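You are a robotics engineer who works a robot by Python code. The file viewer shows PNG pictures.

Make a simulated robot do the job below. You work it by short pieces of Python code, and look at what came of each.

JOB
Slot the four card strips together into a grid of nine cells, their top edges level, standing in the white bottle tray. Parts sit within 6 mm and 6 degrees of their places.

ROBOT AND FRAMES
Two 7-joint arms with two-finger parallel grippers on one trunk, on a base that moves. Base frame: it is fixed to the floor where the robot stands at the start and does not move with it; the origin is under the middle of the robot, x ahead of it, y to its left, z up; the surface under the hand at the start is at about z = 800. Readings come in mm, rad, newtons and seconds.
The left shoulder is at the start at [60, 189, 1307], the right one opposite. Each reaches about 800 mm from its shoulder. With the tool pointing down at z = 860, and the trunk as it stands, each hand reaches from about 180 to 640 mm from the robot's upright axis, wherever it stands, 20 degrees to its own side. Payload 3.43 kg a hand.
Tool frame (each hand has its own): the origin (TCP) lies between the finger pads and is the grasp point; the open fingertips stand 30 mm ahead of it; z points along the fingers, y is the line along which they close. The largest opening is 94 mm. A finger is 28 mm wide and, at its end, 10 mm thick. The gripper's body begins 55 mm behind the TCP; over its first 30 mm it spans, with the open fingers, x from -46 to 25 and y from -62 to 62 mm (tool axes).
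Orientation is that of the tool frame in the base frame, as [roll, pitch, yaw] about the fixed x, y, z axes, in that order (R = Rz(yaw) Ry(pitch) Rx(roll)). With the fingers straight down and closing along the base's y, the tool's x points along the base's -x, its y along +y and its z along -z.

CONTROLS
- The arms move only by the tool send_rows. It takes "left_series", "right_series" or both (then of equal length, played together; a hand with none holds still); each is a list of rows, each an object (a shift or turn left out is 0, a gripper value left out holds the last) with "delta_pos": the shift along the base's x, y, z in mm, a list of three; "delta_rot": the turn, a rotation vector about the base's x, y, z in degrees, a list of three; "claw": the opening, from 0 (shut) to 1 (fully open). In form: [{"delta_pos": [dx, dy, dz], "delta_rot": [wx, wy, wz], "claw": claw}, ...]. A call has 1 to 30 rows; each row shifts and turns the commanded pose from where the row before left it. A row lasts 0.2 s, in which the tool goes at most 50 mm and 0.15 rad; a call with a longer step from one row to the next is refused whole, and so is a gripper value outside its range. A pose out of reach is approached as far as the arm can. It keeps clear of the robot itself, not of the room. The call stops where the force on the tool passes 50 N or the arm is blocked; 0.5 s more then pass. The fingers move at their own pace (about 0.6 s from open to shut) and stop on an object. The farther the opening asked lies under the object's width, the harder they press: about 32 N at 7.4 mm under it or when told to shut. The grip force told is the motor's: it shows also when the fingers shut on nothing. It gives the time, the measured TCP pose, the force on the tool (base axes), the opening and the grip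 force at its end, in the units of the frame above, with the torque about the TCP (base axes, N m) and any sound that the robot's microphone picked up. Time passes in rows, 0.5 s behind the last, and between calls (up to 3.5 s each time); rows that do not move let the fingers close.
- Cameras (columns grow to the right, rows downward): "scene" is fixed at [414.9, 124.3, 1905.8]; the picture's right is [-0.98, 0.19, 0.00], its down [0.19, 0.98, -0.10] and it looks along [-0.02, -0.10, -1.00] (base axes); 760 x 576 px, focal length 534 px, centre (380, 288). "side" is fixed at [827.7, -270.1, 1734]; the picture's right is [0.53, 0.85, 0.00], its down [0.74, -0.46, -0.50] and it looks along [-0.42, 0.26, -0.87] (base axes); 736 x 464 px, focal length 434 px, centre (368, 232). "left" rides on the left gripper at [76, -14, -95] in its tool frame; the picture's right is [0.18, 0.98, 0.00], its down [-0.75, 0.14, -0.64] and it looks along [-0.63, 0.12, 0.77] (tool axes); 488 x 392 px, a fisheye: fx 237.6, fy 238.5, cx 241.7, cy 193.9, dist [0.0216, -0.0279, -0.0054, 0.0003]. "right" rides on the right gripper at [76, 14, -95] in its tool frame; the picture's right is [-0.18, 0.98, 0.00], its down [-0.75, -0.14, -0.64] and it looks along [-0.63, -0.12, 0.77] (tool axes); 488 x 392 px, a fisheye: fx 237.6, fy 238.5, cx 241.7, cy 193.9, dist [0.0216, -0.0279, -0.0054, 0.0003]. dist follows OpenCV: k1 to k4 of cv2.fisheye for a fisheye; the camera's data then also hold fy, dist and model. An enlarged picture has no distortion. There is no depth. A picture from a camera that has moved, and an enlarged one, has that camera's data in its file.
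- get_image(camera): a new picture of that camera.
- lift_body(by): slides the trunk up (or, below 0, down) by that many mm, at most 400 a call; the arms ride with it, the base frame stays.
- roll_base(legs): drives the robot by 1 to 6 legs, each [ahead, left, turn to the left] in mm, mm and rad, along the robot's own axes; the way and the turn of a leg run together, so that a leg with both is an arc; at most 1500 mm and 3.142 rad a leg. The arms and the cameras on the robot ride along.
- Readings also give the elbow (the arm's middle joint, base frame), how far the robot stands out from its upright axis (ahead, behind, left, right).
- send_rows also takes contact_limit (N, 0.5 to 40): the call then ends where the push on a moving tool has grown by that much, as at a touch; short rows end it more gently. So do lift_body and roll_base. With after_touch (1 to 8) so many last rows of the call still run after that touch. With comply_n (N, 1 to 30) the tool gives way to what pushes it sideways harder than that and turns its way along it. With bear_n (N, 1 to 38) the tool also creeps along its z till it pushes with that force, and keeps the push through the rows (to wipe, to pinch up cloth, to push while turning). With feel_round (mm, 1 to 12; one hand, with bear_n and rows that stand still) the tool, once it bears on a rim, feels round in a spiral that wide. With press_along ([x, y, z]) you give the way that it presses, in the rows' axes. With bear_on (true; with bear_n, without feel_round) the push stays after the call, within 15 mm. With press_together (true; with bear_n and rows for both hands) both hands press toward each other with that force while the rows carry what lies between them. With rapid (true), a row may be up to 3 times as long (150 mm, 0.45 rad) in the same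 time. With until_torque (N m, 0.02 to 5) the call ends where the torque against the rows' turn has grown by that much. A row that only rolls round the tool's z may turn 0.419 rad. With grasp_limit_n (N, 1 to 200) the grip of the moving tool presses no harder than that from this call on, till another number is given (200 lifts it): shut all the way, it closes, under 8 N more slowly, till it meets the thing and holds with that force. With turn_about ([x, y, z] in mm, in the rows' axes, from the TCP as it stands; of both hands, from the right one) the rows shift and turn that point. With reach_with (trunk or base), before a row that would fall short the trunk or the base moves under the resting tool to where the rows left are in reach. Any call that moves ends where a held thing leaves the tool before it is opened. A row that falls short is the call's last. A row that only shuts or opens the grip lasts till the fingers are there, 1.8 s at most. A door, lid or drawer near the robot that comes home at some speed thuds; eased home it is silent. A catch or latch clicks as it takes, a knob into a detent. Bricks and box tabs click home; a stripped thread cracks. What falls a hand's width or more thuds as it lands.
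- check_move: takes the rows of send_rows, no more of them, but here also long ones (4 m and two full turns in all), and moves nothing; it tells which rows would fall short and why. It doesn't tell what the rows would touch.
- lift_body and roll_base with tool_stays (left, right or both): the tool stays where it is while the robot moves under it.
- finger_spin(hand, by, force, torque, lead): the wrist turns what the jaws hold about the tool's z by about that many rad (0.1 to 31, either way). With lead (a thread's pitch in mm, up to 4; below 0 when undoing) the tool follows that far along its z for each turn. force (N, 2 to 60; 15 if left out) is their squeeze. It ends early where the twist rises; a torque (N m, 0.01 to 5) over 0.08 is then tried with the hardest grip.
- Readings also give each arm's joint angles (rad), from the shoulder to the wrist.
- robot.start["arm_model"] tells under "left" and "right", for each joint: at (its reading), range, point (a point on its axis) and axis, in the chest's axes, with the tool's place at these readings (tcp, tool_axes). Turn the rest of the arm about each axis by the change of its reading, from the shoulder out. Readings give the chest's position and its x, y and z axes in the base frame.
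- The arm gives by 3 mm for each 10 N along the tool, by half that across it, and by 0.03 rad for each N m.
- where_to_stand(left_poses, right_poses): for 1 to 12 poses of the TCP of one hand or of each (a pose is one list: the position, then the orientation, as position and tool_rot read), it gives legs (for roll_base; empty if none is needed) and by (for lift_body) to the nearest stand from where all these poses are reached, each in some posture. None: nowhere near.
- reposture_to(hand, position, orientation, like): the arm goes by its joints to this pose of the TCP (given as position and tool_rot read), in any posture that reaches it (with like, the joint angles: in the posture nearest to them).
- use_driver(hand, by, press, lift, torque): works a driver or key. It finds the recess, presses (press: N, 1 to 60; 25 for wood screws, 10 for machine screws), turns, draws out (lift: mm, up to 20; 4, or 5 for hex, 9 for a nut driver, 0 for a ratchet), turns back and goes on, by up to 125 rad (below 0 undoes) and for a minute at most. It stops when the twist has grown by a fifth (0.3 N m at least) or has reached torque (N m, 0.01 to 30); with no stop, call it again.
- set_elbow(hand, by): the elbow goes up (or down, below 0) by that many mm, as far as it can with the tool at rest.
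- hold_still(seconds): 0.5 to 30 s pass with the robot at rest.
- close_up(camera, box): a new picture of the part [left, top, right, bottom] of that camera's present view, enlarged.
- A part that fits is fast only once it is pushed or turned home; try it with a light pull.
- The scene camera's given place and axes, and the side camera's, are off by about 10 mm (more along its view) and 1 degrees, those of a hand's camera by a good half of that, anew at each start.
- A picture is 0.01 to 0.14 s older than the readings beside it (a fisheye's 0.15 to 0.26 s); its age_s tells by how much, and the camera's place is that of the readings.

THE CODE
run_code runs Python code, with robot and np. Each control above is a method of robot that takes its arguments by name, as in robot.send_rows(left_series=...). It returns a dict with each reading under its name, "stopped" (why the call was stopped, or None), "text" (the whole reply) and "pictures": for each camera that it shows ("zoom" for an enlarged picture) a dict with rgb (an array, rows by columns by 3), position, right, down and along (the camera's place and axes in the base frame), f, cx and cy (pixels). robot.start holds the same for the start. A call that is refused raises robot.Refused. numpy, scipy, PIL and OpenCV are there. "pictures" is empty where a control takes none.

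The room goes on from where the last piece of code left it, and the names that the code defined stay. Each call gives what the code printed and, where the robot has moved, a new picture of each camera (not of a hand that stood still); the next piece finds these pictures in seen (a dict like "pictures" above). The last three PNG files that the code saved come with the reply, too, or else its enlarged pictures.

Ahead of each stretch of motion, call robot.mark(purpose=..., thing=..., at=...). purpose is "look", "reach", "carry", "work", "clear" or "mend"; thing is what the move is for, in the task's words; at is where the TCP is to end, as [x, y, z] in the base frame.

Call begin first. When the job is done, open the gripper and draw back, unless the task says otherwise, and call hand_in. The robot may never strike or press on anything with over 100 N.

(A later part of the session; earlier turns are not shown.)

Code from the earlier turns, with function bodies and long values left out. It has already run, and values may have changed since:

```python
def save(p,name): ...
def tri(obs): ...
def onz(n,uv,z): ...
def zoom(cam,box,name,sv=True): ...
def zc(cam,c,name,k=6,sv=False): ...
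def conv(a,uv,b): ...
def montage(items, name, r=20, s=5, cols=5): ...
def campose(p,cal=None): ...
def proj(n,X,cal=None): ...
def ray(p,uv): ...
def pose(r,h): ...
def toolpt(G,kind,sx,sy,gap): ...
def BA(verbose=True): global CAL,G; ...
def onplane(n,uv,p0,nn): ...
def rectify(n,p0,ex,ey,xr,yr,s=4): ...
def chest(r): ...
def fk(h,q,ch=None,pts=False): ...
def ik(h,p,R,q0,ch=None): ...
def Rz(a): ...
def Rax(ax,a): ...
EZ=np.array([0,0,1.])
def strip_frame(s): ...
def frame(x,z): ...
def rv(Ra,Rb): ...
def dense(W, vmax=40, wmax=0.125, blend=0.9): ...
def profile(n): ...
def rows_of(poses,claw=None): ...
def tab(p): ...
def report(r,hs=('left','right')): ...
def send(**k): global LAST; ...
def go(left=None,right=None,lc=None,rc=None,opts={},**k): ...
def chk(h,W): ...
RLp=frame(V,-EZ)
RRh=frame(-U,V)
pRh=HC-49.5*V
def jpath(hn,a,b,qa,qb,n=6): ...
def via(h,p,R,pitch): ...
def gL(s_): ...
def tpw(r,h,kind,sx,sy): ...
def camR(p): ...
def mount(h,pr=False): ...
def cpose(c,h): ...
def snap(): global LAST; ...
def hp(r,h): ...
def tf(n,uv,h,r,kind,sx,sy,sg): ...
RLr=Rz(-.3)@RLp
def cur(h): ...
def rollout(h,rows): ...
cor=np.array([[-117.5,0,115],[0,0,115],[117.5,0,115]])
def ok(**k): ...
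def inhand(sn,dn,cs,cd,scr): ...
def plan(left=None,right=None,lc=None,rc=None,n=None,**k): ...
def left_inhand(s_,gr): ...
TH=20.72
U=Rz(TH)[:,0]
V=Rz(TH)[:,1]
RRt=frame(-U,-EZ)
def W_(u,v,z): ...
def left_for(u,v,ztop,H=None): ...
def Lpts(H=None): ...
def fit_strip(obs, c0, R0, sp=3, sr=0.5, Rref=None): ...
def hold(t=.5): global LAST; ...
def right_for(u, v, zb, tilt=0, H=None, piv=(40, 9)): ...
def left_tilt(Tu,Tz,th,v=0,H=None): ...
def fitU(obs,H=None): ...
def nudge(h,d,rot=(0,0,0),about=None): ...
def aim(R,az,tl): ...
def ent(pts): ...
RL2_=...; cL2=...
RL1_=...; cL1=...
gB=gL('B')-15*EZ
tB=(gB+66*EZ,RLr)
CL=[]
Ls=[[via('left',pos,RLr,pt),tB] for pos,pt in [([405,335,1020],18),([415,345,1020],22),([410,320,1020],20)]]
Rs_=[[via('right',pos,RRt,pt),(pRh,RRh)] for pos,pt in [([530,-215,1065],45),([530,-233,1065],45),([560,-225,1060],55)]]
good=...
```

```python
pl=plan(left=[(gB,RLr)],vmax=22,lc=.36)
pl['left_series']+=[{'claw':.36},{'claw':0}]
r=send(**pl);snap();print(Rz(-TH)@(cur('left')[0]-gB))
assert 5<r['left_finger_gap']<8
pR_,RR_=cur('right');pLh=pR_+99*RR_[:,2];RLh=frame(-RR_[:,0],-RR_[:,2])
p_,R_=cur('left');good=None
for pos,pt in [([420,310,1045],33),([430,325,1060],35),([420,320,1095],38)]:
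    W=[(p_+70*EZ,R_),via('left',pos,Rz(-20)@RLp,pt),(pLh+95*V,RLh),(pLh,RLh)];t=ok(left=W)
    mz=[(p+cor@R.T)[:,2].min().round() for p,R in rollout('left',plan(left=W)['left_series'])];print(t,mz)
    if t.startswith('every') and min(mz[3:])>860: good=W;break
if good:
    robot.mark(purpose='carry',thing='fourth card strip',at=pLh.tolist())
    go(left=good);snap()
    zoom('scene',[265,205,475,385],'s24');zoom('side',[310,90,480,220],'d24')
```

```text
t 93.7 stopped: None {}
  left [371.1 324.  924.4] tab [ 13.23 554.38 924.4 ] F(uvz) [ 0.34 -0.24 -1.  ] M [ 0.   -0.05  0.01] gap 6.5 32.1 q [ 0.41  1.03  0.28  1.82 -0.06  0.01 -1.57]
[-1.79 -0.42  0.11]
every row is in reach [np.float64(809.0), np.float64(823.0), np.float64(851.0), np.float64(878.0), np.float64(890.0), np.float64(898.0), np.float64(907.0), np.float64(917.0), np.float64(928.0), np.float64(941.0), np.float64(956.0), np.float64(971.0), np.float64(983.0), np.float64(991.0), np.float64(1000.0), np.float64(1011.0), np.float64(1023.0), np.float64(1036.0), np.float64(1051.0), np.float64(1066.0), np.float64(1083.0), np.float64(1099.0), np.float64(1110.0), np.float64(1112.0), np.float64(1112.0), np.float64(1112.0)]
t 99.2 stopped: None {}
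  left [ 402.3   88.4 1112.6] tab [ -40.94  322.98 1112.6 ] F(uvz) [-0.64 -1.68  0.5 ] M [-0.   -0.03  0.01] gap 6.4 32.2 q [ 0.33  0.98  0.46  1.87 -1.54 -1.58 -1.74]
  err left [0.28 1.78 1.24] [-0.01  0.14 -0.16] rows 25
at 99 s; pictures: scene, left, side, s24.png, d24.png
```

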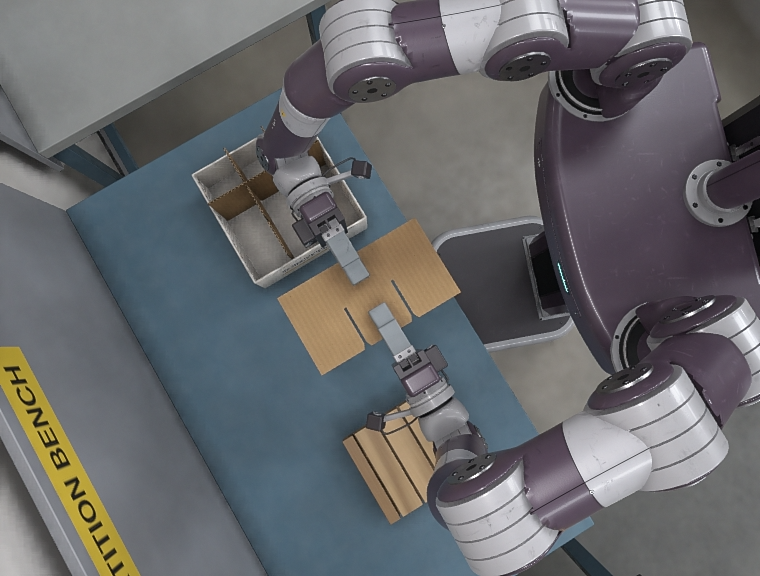

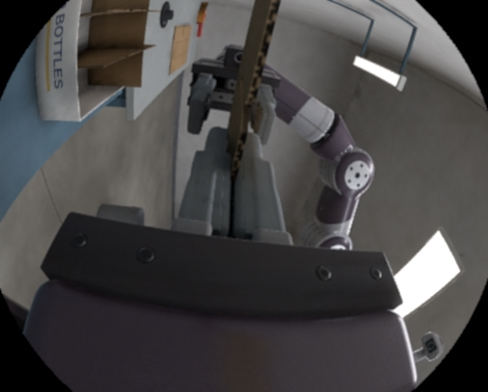

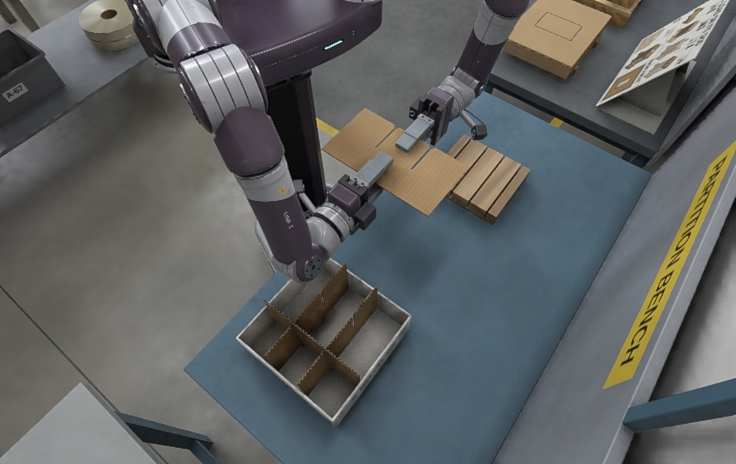

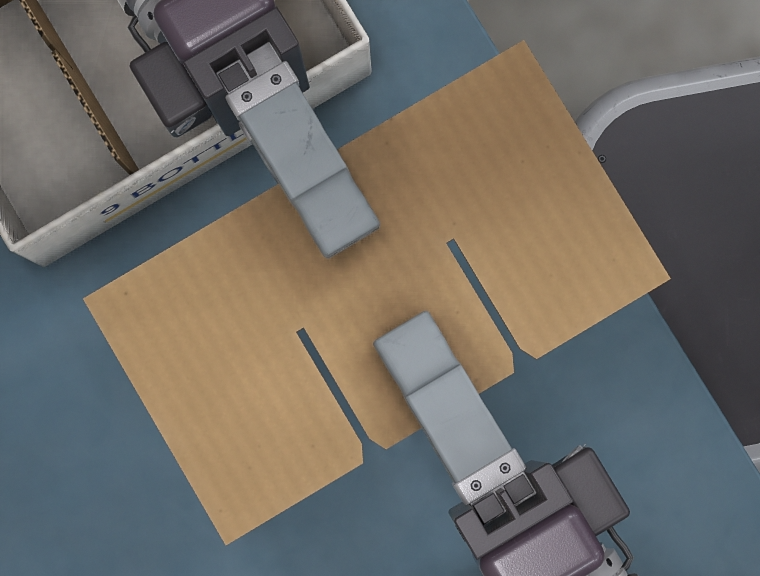

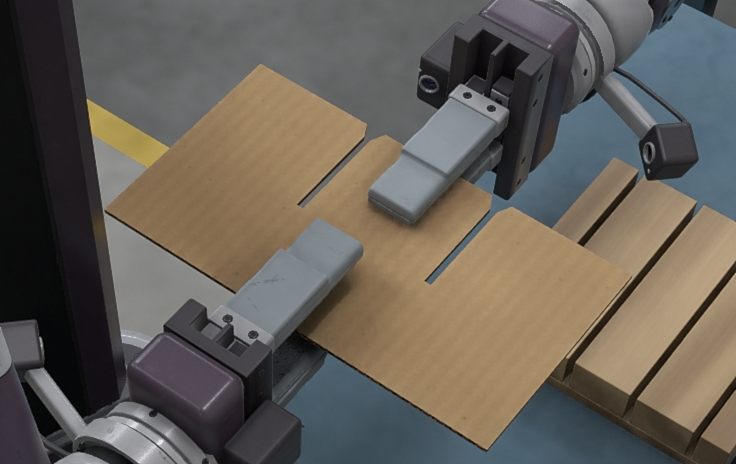

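```python
robot.mark(purpose='reach',thing='fourth card strip, plain edge',at=pR_.tolist())
r=send(right_series=[{'claw':0}]);report(r)
assert 5<r['right_finger_gap']<8 and r['right_finger_force']>25
robot.mark(purpose='clear',thing='fourth card strip',at=(pLh+150*V).tolist())
send(left_series=[{'claw':.4}]+[{'delta_pos':(V*d).tolist(),'claw':c} for d,c in((12,.6),(30,.8),(38,1),(36,1),(24,1),(10,1))]);S25=snap()
zoom('scene',[265,205,475,385],'s25');zoom('side',[310,90,480,220],'d25');zoom('side',[235,250,405,405],'d25b')
```

```text
t 100.0 stopped: None {}
  right [ 436.9   -7.6 1111.1] tab [ -42.55  220.95 1111.1 ] F(uvz) [-0.7   0.69  1.6 ] M [0.11 0.   0.05] gap 6.4 32.0 q [ 0.02  1.26  0.14  1.35 -1.93 -1.71  1.93]
t 100.0 stopped: None {}
  left [ 402.4   87.9 1112.3] tab [ -41.03  322.48 1112.3 ] F(uvz) [ 0.14 -0.48 -1.5 ] M [ 0.13 -0.01  0.03] gap 6.5 31.7 q [ 0.33  0.98  0.46  1.87 -1.54 -1.58 -1.74]
  right [ 436.9   -7.6 1111.1] tab [ -42.55  220.95 1111.1 ] F(uvz) [-0.7   0.69  1.6 ] M [0.11 0.   0.05] gap 6.4 32.0 q [ 0.02  1.26  0.14  1.35 -1.93 -1.71  1.93]
t 102.2 stopped: None {}
  left [ 349.2  228.9 1114.5] tab [ -40.9   473.18 1114.5 ] F(uvz) [ 1.24 -0.68  0.1 ] M [ 0.01 -0.   -0.01] gap 93.3 0.1 q [ 0.82  1.    0.42  1.77 -2.03 -1.55 -1.62]
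at 102 s; pictures: scene, right, left, side, s25.png, d25.png, d25b.png
```

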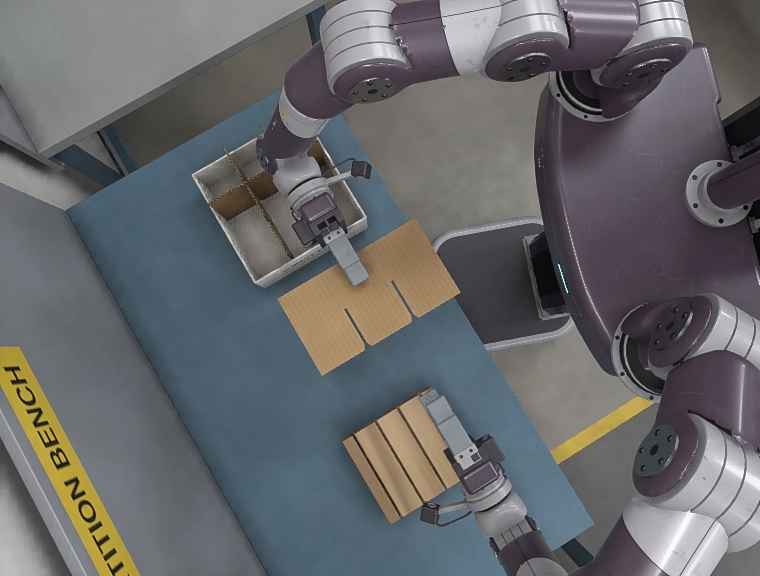

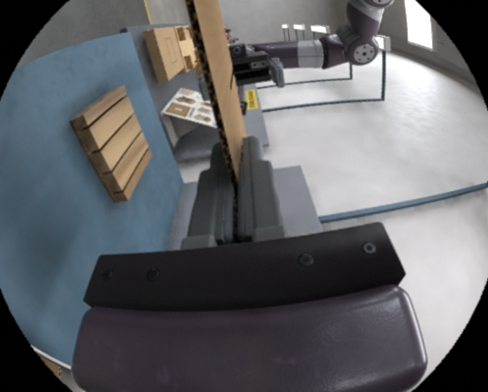

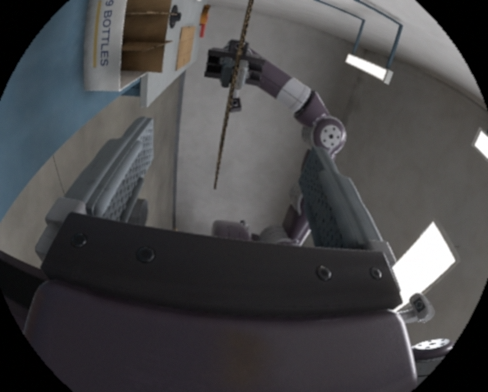

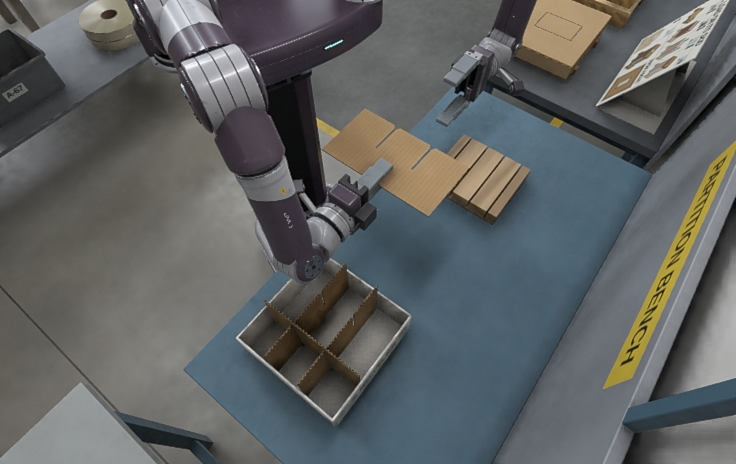

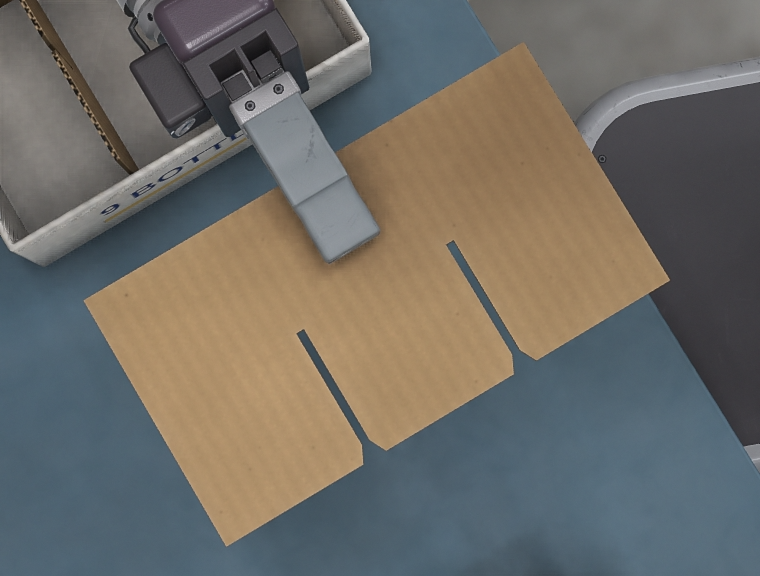

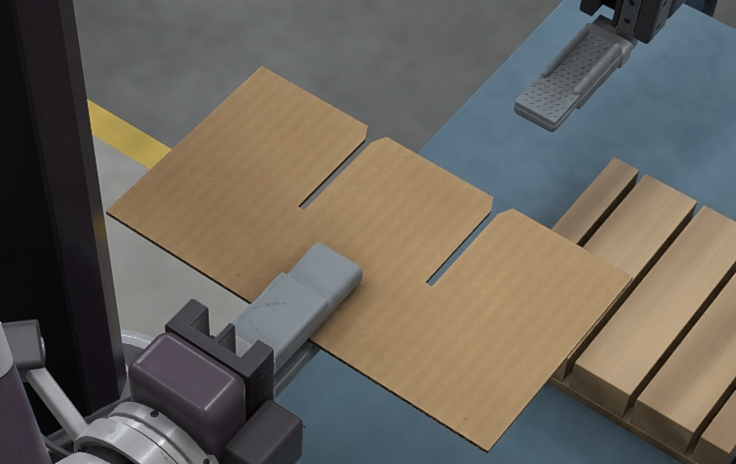

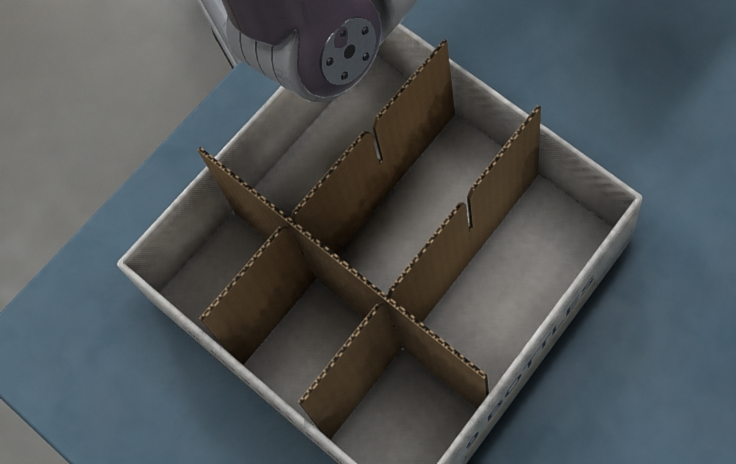

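```python
c25=inhand('s25','d25',[(83,300.5),(523,43),(669,280.5),(226.5,546.5)],[(488,449),(107,211.5),(262,66),(633,277)],[(250.3,105.5),(278.5,89)])
HR=np.array([c25[:,0].mean()-.6,.7,c25[2:,2].mean()]);ang=np.degrees(np.arctan2((c25[1,2]-c25[0,2]+c25[2,2]-c25[3,2])/2,235));print(HR,ang)
hov=right_for(.4,40.8,942,tilt=ang+.17,piv=(0,0));good=None
for pos,pt in [([520,-163,1128],45),([520,-178,1128],45),([510,-190,1128],42),([530,-200,1128],50)]:
    W=[via('right',pos,RRt,pt),via('right',[hov[0][0],hov[0][1],1105],RRt,14),hov];t=ok(right=W)
    mz=[int((p+(cor+[0,0,2])@R.T)[:,2].min()) for p,R in rollout('right',plan(right=W)['right_series'])];print(t,mz)
    if t.startswith('every') and min(mz)>=940: good=W;break
if good:
    robot.mark(purpose='carry',thing='fourth card strip, slots down',at=hov[0].tolist())
    go(right=good);S26=snap()
    zoom('scene',[190,120,370,280],'s26');zoom('side',[245,250,415,395],'d26');zoom('right',[120,0,400,200],'r26')
```

```text
[-118.47    2.12  -13.29] 0.06 [-118.56    1.8   -13.32]
[116.76   0.85 -11.99] 0.02 [116.61   1.8  -11.85]
[116.12   1.61 117.35] 0.03 [116.05   1.8  117.37]
[-119.15    0.45  116.49] 0.15 [-118.85    1.8   116.43]
screw [ -7.47  19.18 -48.08]
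screw [  7.33  19.18 -48.03]
[ -1.79   0.7  116.9 ] 0.2928388073453537
every row is in reach [1110, 1105, 1092, 1076, 1060, 1044, 1029, 1015, 1002, 991, 981, 973, 967, 963, 961, 961, 963, 963, 960, 959, 960, 960, 953, 946, 941]
t 107.8 stopped: None {}
  right [ 539.7 -162.9 1057.9] tab [  -1.34   39.32 1057.9 ] F(uvz) [ 0.21 -0.29  0.1 ] M [0.04 0.01 0.01] gap 6.3 32.2 q [-0.05  0.73  0.59  1.06  0.    0.78 -0.31]
  err right [-0.9  -0.78 -1.01] [0.09 0.22 0.05] rows 24
at 108 s; pictures: scene, right, side, s26.png, d26.png, r26.png
```

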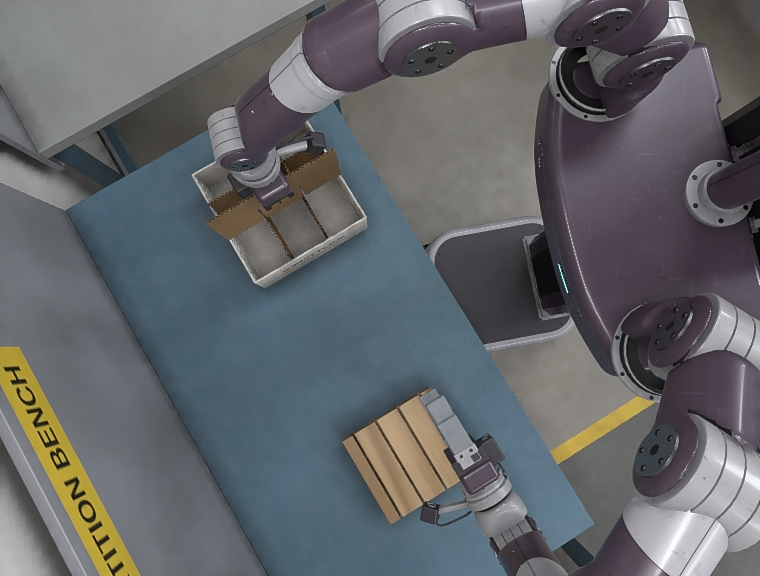

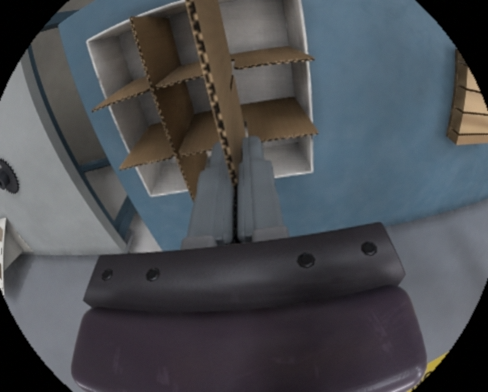

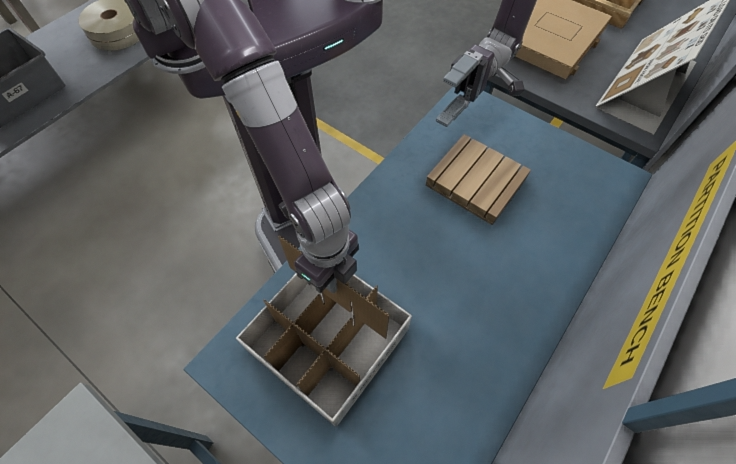

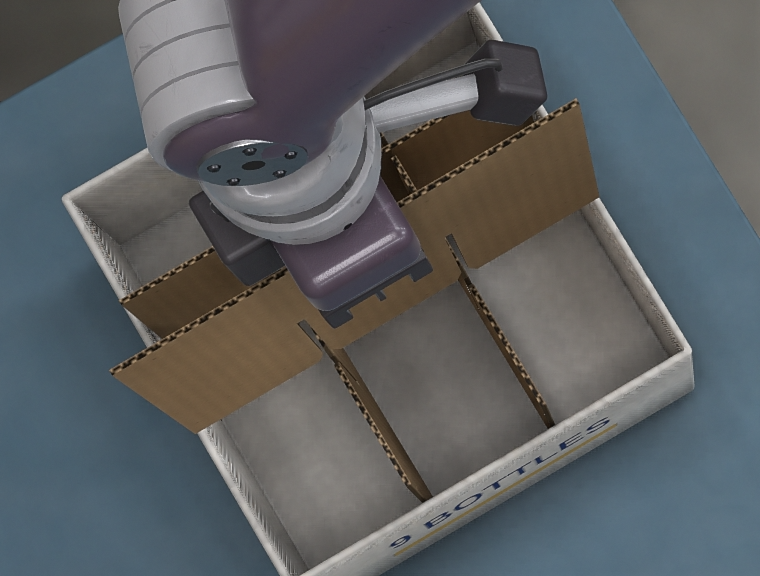

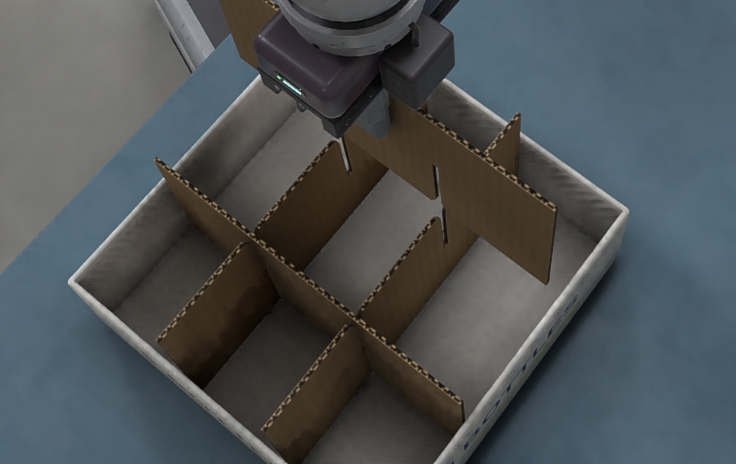

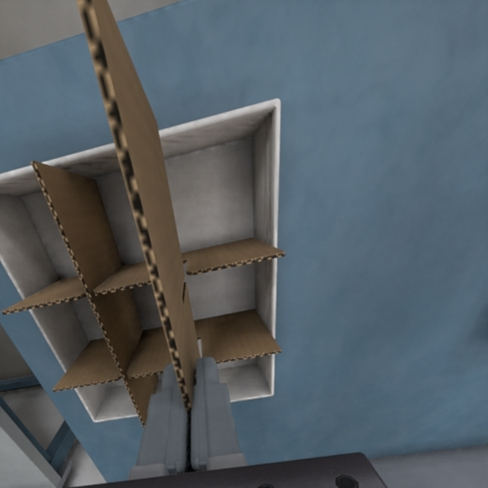

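```python
cU,RU_=fitU([('s26',(599,197),(1.5,-117.5,0),1),('s26',(197,433),(1.5,117.5,0),1),('s26',(111,373),(0,117.5,-130),1),('s26',(578,101),(0,-117.5,-130),1),('d26',(547,284),(-1.5,117.5,0),1),('d26',(555.5,209),(0,117.5,-130),1),('d26',(240,58),(-1.5,-117.5,0),1)])
print('L1');cL1,RL1_=fit_strip([('d25b',(301,401),(0,-117.5,0),1),('d25b',(539,106),(0,117.5,0),1),('d25b',(539,175),(1.5,117.5,-130),1),('d25b',(331,438),(1.5,None,-130),1),('s26',(409,486),(0,117.5,0),1),('s26',(338,367),(0,46.1,0),1),('s23',(218.5,138),(0,-117.5,0),1),('s26',(345,349),(-1.5,None,-130),1)],cL1,RL1_,sp=2)
print('L2');cL2b,RL2b=fit_strip([('d25b',(201,318),(0,-117.5,0),1),('d25b',(445,41),(0,117.5,0),1),('d25b',(454.5,115),(1.5,117.5,-130),1),('d25b',(244,364),(1.5,None,-130),1),('s26',(545,408),(0,117.5,0),1),('s26',(474,288),(0,46.1,0),1),('s23',(326.5,74),(0,-117.5,0),1)],cL2-3.5*EZ-U,RL2_,sp=2)
for nm,c,R in(('L1',cL1,RL1_),('L2',cL2b,RL2b)): print(nm,[tab(c+R@[0,40,z]) for z in(0,-66,-130)])
zc('scene',(285,205),'s26b',sv=True)
```

```text
res [ 0.2  0.1 -0.4  0.9  0.6 -0.2 -1.  -0.1 -1.6  0.7  0.2 -0.6  0.3 -0.4]
centre [ -0.23  41.5  941.78] rot(uvz) [0.13 0.2  0.17] | prior [ -0.41  41.13 940.84] [0.08 0.68 0.11]
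   near_corner [-117.73   41.14  942.18]
   near_slot [-40.23  41.38 941.92]
   far_slot [ 39.76  41.62 941.64]
   far_throat [ 39.8   41.6  950.64]
   far_corner [117.26  41.86 941.38]
  in hand [ -1.95   1.08 115.96] [-0.05 -0.48 -0.07]
L1
res [-0.8  0.5  0.7 -0.5 -0.4 -0.4  0.2 -0.1 -0.1 -0.1  0.1  0.3  0.   0.3]
centre [ 40.33   1.42 932.33] rot(uvz) [-0.01  0.04  0.16] | prior [ 39.96   0.39 933.69] [ 0.37 -0.   -0.  ]
L2
res [ 0.2 -0.5  0.7 -0.8  0.1  0.7 -0.5 -0.4 -2.  -0.5  0.   0.4  1.6]
centre [-39.57   1.22 932.04] rot(uvz) [-0.38  0.07 -0.08] | prior [-39.17   1.63 933.37] [ 0.24  0.1  -0.15]
L1 [array([ 40.22,  41.42, 932.32]), array([ 40.17,  41.41, 866.32]), array([ 40.12,  41.4 , 802.32])]
L2 [array([-39.52,  41.21, 931.78]), array([-39.59,  40.78, 865.78]), array([-39.67,  40.36, 801.78])]
at 108 s; pictures: s26b.png
```

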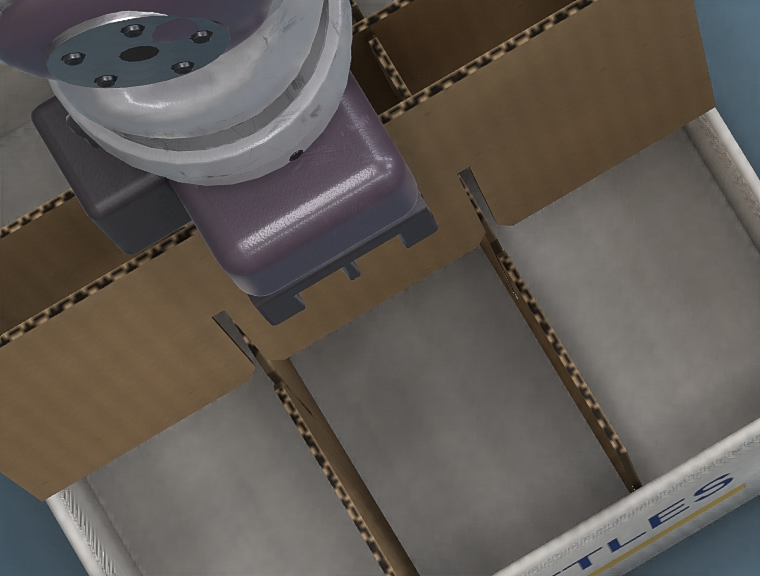

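```python
a=nudge('right',(.6,-.3,-4),(-.08,-.22,0),cU);b=cur('right')
rows=rows_of([b,a])+[{'delta_pos':[0,0,-9.9]}]*13+[{'delta_pos':[0,0,-2.5]}]+[{'delta_pos':[0,0,-1.1]}]*8
robot.mark(purpose='work',thing='fourth card strip into the two lower strips',at=(a[0]-135*EZ).tolist())
send(right_series=rows,contact_limit=6);S27=snap()
zoom('scene',[190,120,370,280],'s27');zoom('side',[245,250,415,395],'d27');zoom('left',[80,0,180,100],'l27')
```

```text
t 115.3 stopped: stopped in row 22 (right hand): the force on the tool changed by as much as was asked; the commanded pose now lies on the row's line, as far along as the tool got {}
  right [ 540.6 -161.7  920.6] tab [ -0.07  40.13 920.6 ] F(uvz) [ 0.03 -0.76 -0.4 ] M [-0.   -0.06 -0.03] gap 6.3 32.3 q [-0.05  1.12  0.56  0.84  0.    0.62 -0.31]
at 115 s; pictures: scene, right, side, s27.png, d27.png, l27.png
```

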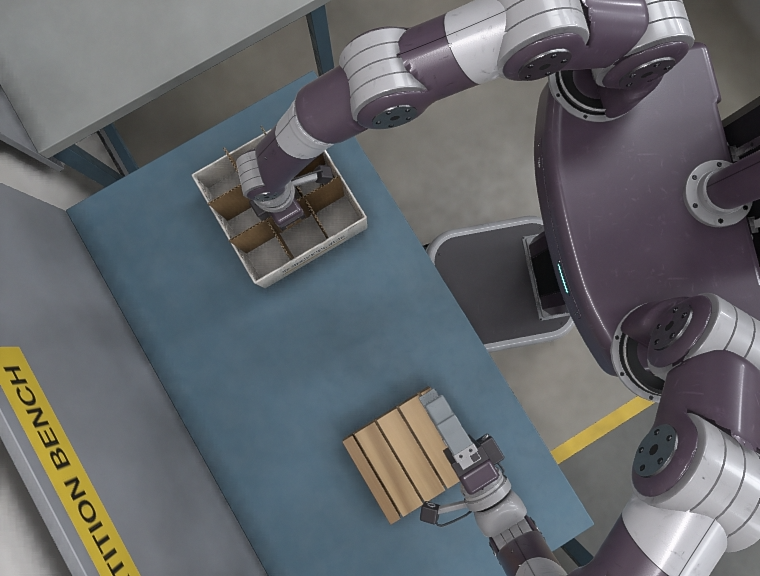

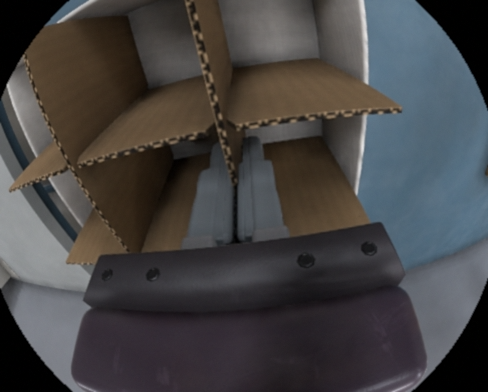

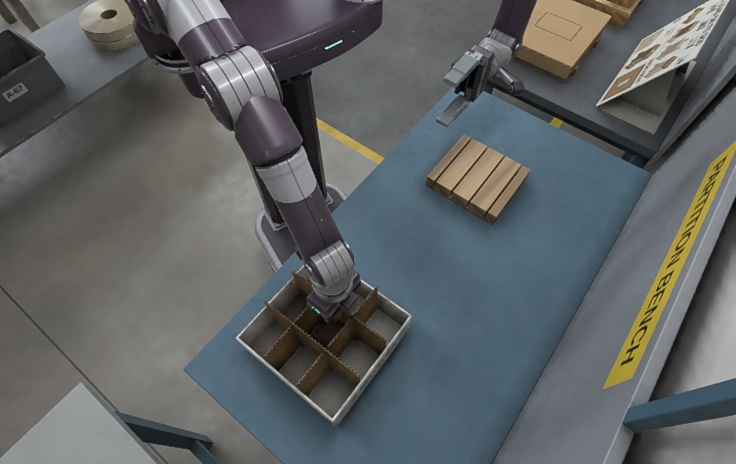

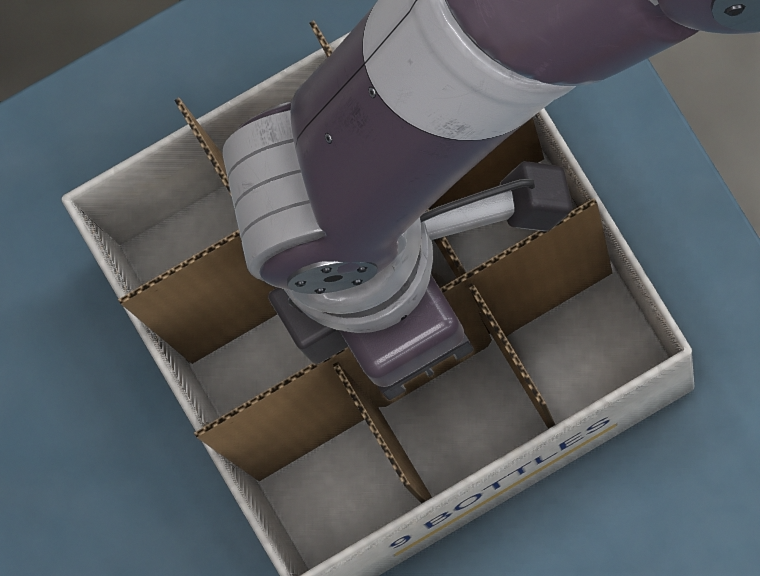

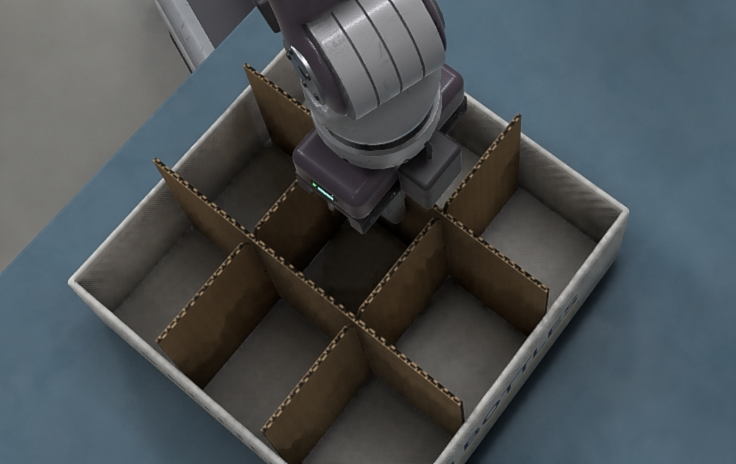

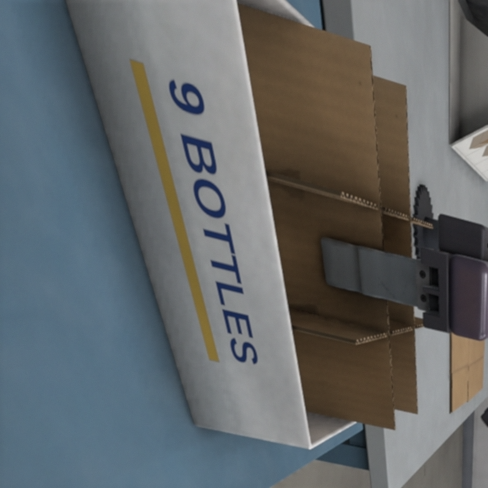

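```python
zz=[tab(tri(o)[0]) for o in ([('s27',(195,435)),('d27',(547,291))],[('s27',(596,201)),('d27',(245,64))])];print(zz)
assert all(abs(z[2]-932)<3 for z in zz)
p_,R_=cur('right');endR=(W_(-190,-130,1070),R_)
robot.mark(purpose='clear',thing='finished grid',at=endR[0].tolist())
pl=plan(right=[(p_+75*EZ,R_),endR],rc=lambda s:min(1,.42+max(0,s-.25)*1.4),vmax=32,blend=.6)
rows=[{'claw':.42}]+pl['right_series'];t=robot.check_move(right_series=rows)['text'];print(t)
assert t.startswith('every')
send(right_series=rows);snap()
zoom('scene',[180,100,380,300],'sF');zoom('side',[225,240,425,430],'dF');zoom('left',[80,0,180,100],'lF')
```

```text
[array([119.16,  40.4 , 932.18]), array([-116.42,   40.51,  932.8 ])]
every row is in reach
t 118.8 stopped: None {}
  right [ 422.2 -389.9 1069.6] tab [-191.55 -131.42 1069.6 ] F(uvz) [-0.56  0.21 -0.2 ] M [0.02 0.   0.01] gap 93.4 0.0 q [ 0.51  0.47  0.72  1.35 -0.    0.61 -0.87]
at 119 s; pictures: scene, right, side, sF.png, dF.png, lF.png
```

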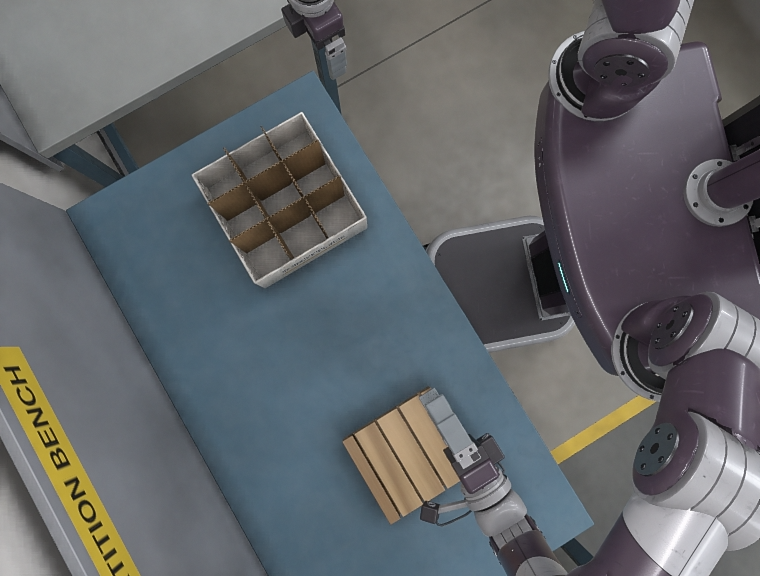

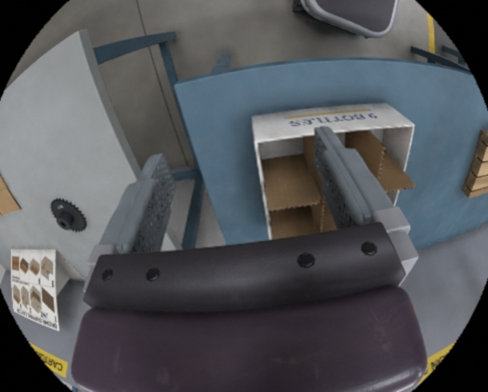

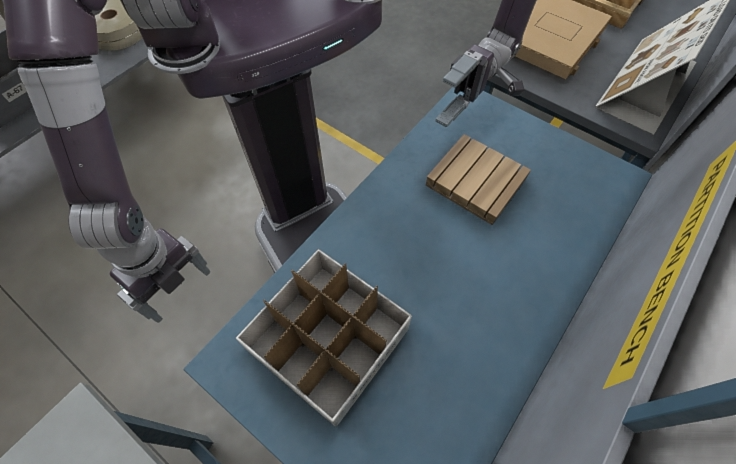

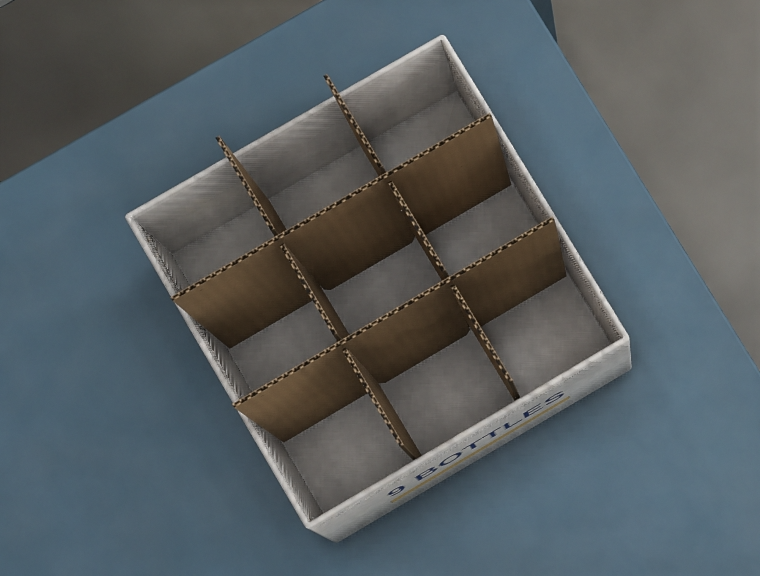

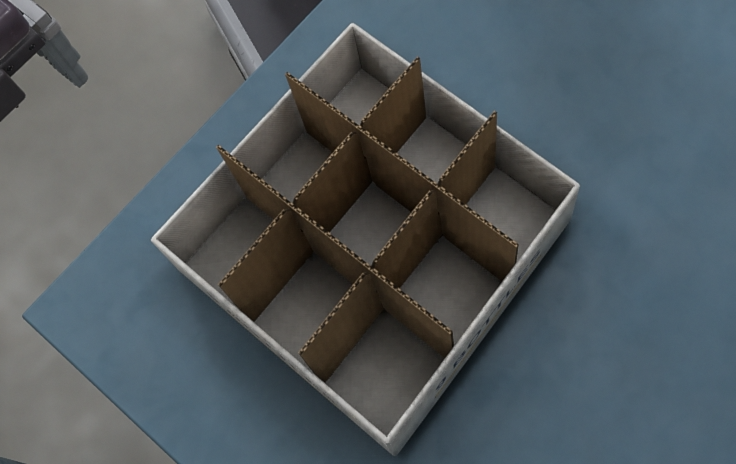

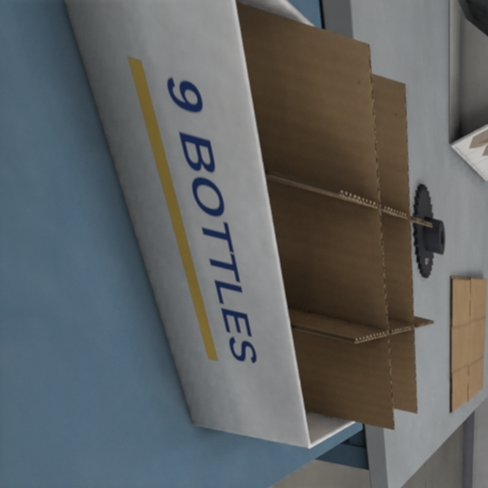

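```python
for nm,a,b in [('L1-',(218.5,138),(301,352)),('L1+',(401,445),(495,112)),('L2-',(326,74.5),(220.5,286)),('L2+',(508.5,383),(419,58.5)),('U1-',(490,115),(219,146)),('U1+',(173,299),(451,332)),('U2-',(553,220),(287.5,73)),('U2+',(234,405),(516.5,245.5))]:
    x,e=tri([('sF',a),('dF',b)]);print(nm,tab(x),e[0].round(2))
```

```text
L1- [  40.94 -115.96  932.55] 0.18
L1+ [ 40.55 117.55 932.46] 0.21
L2- [ -39.03 -117.56  931.22] 0.7
L2+ [-38.04 117.87 931.55] 0.6
U1- [-116.34  -39.01  932.75] 0.39
U1+ [117.89 -39.07 931.16] 0.1
U2- [-116.03   41.42  932.12] 0.08
U2+ [118.26  40.83 931.7 ] 0.02
at 119 s; pictures: none, as the robot has not moved
```

Request:
hand_in()

```text
Handed in.
```

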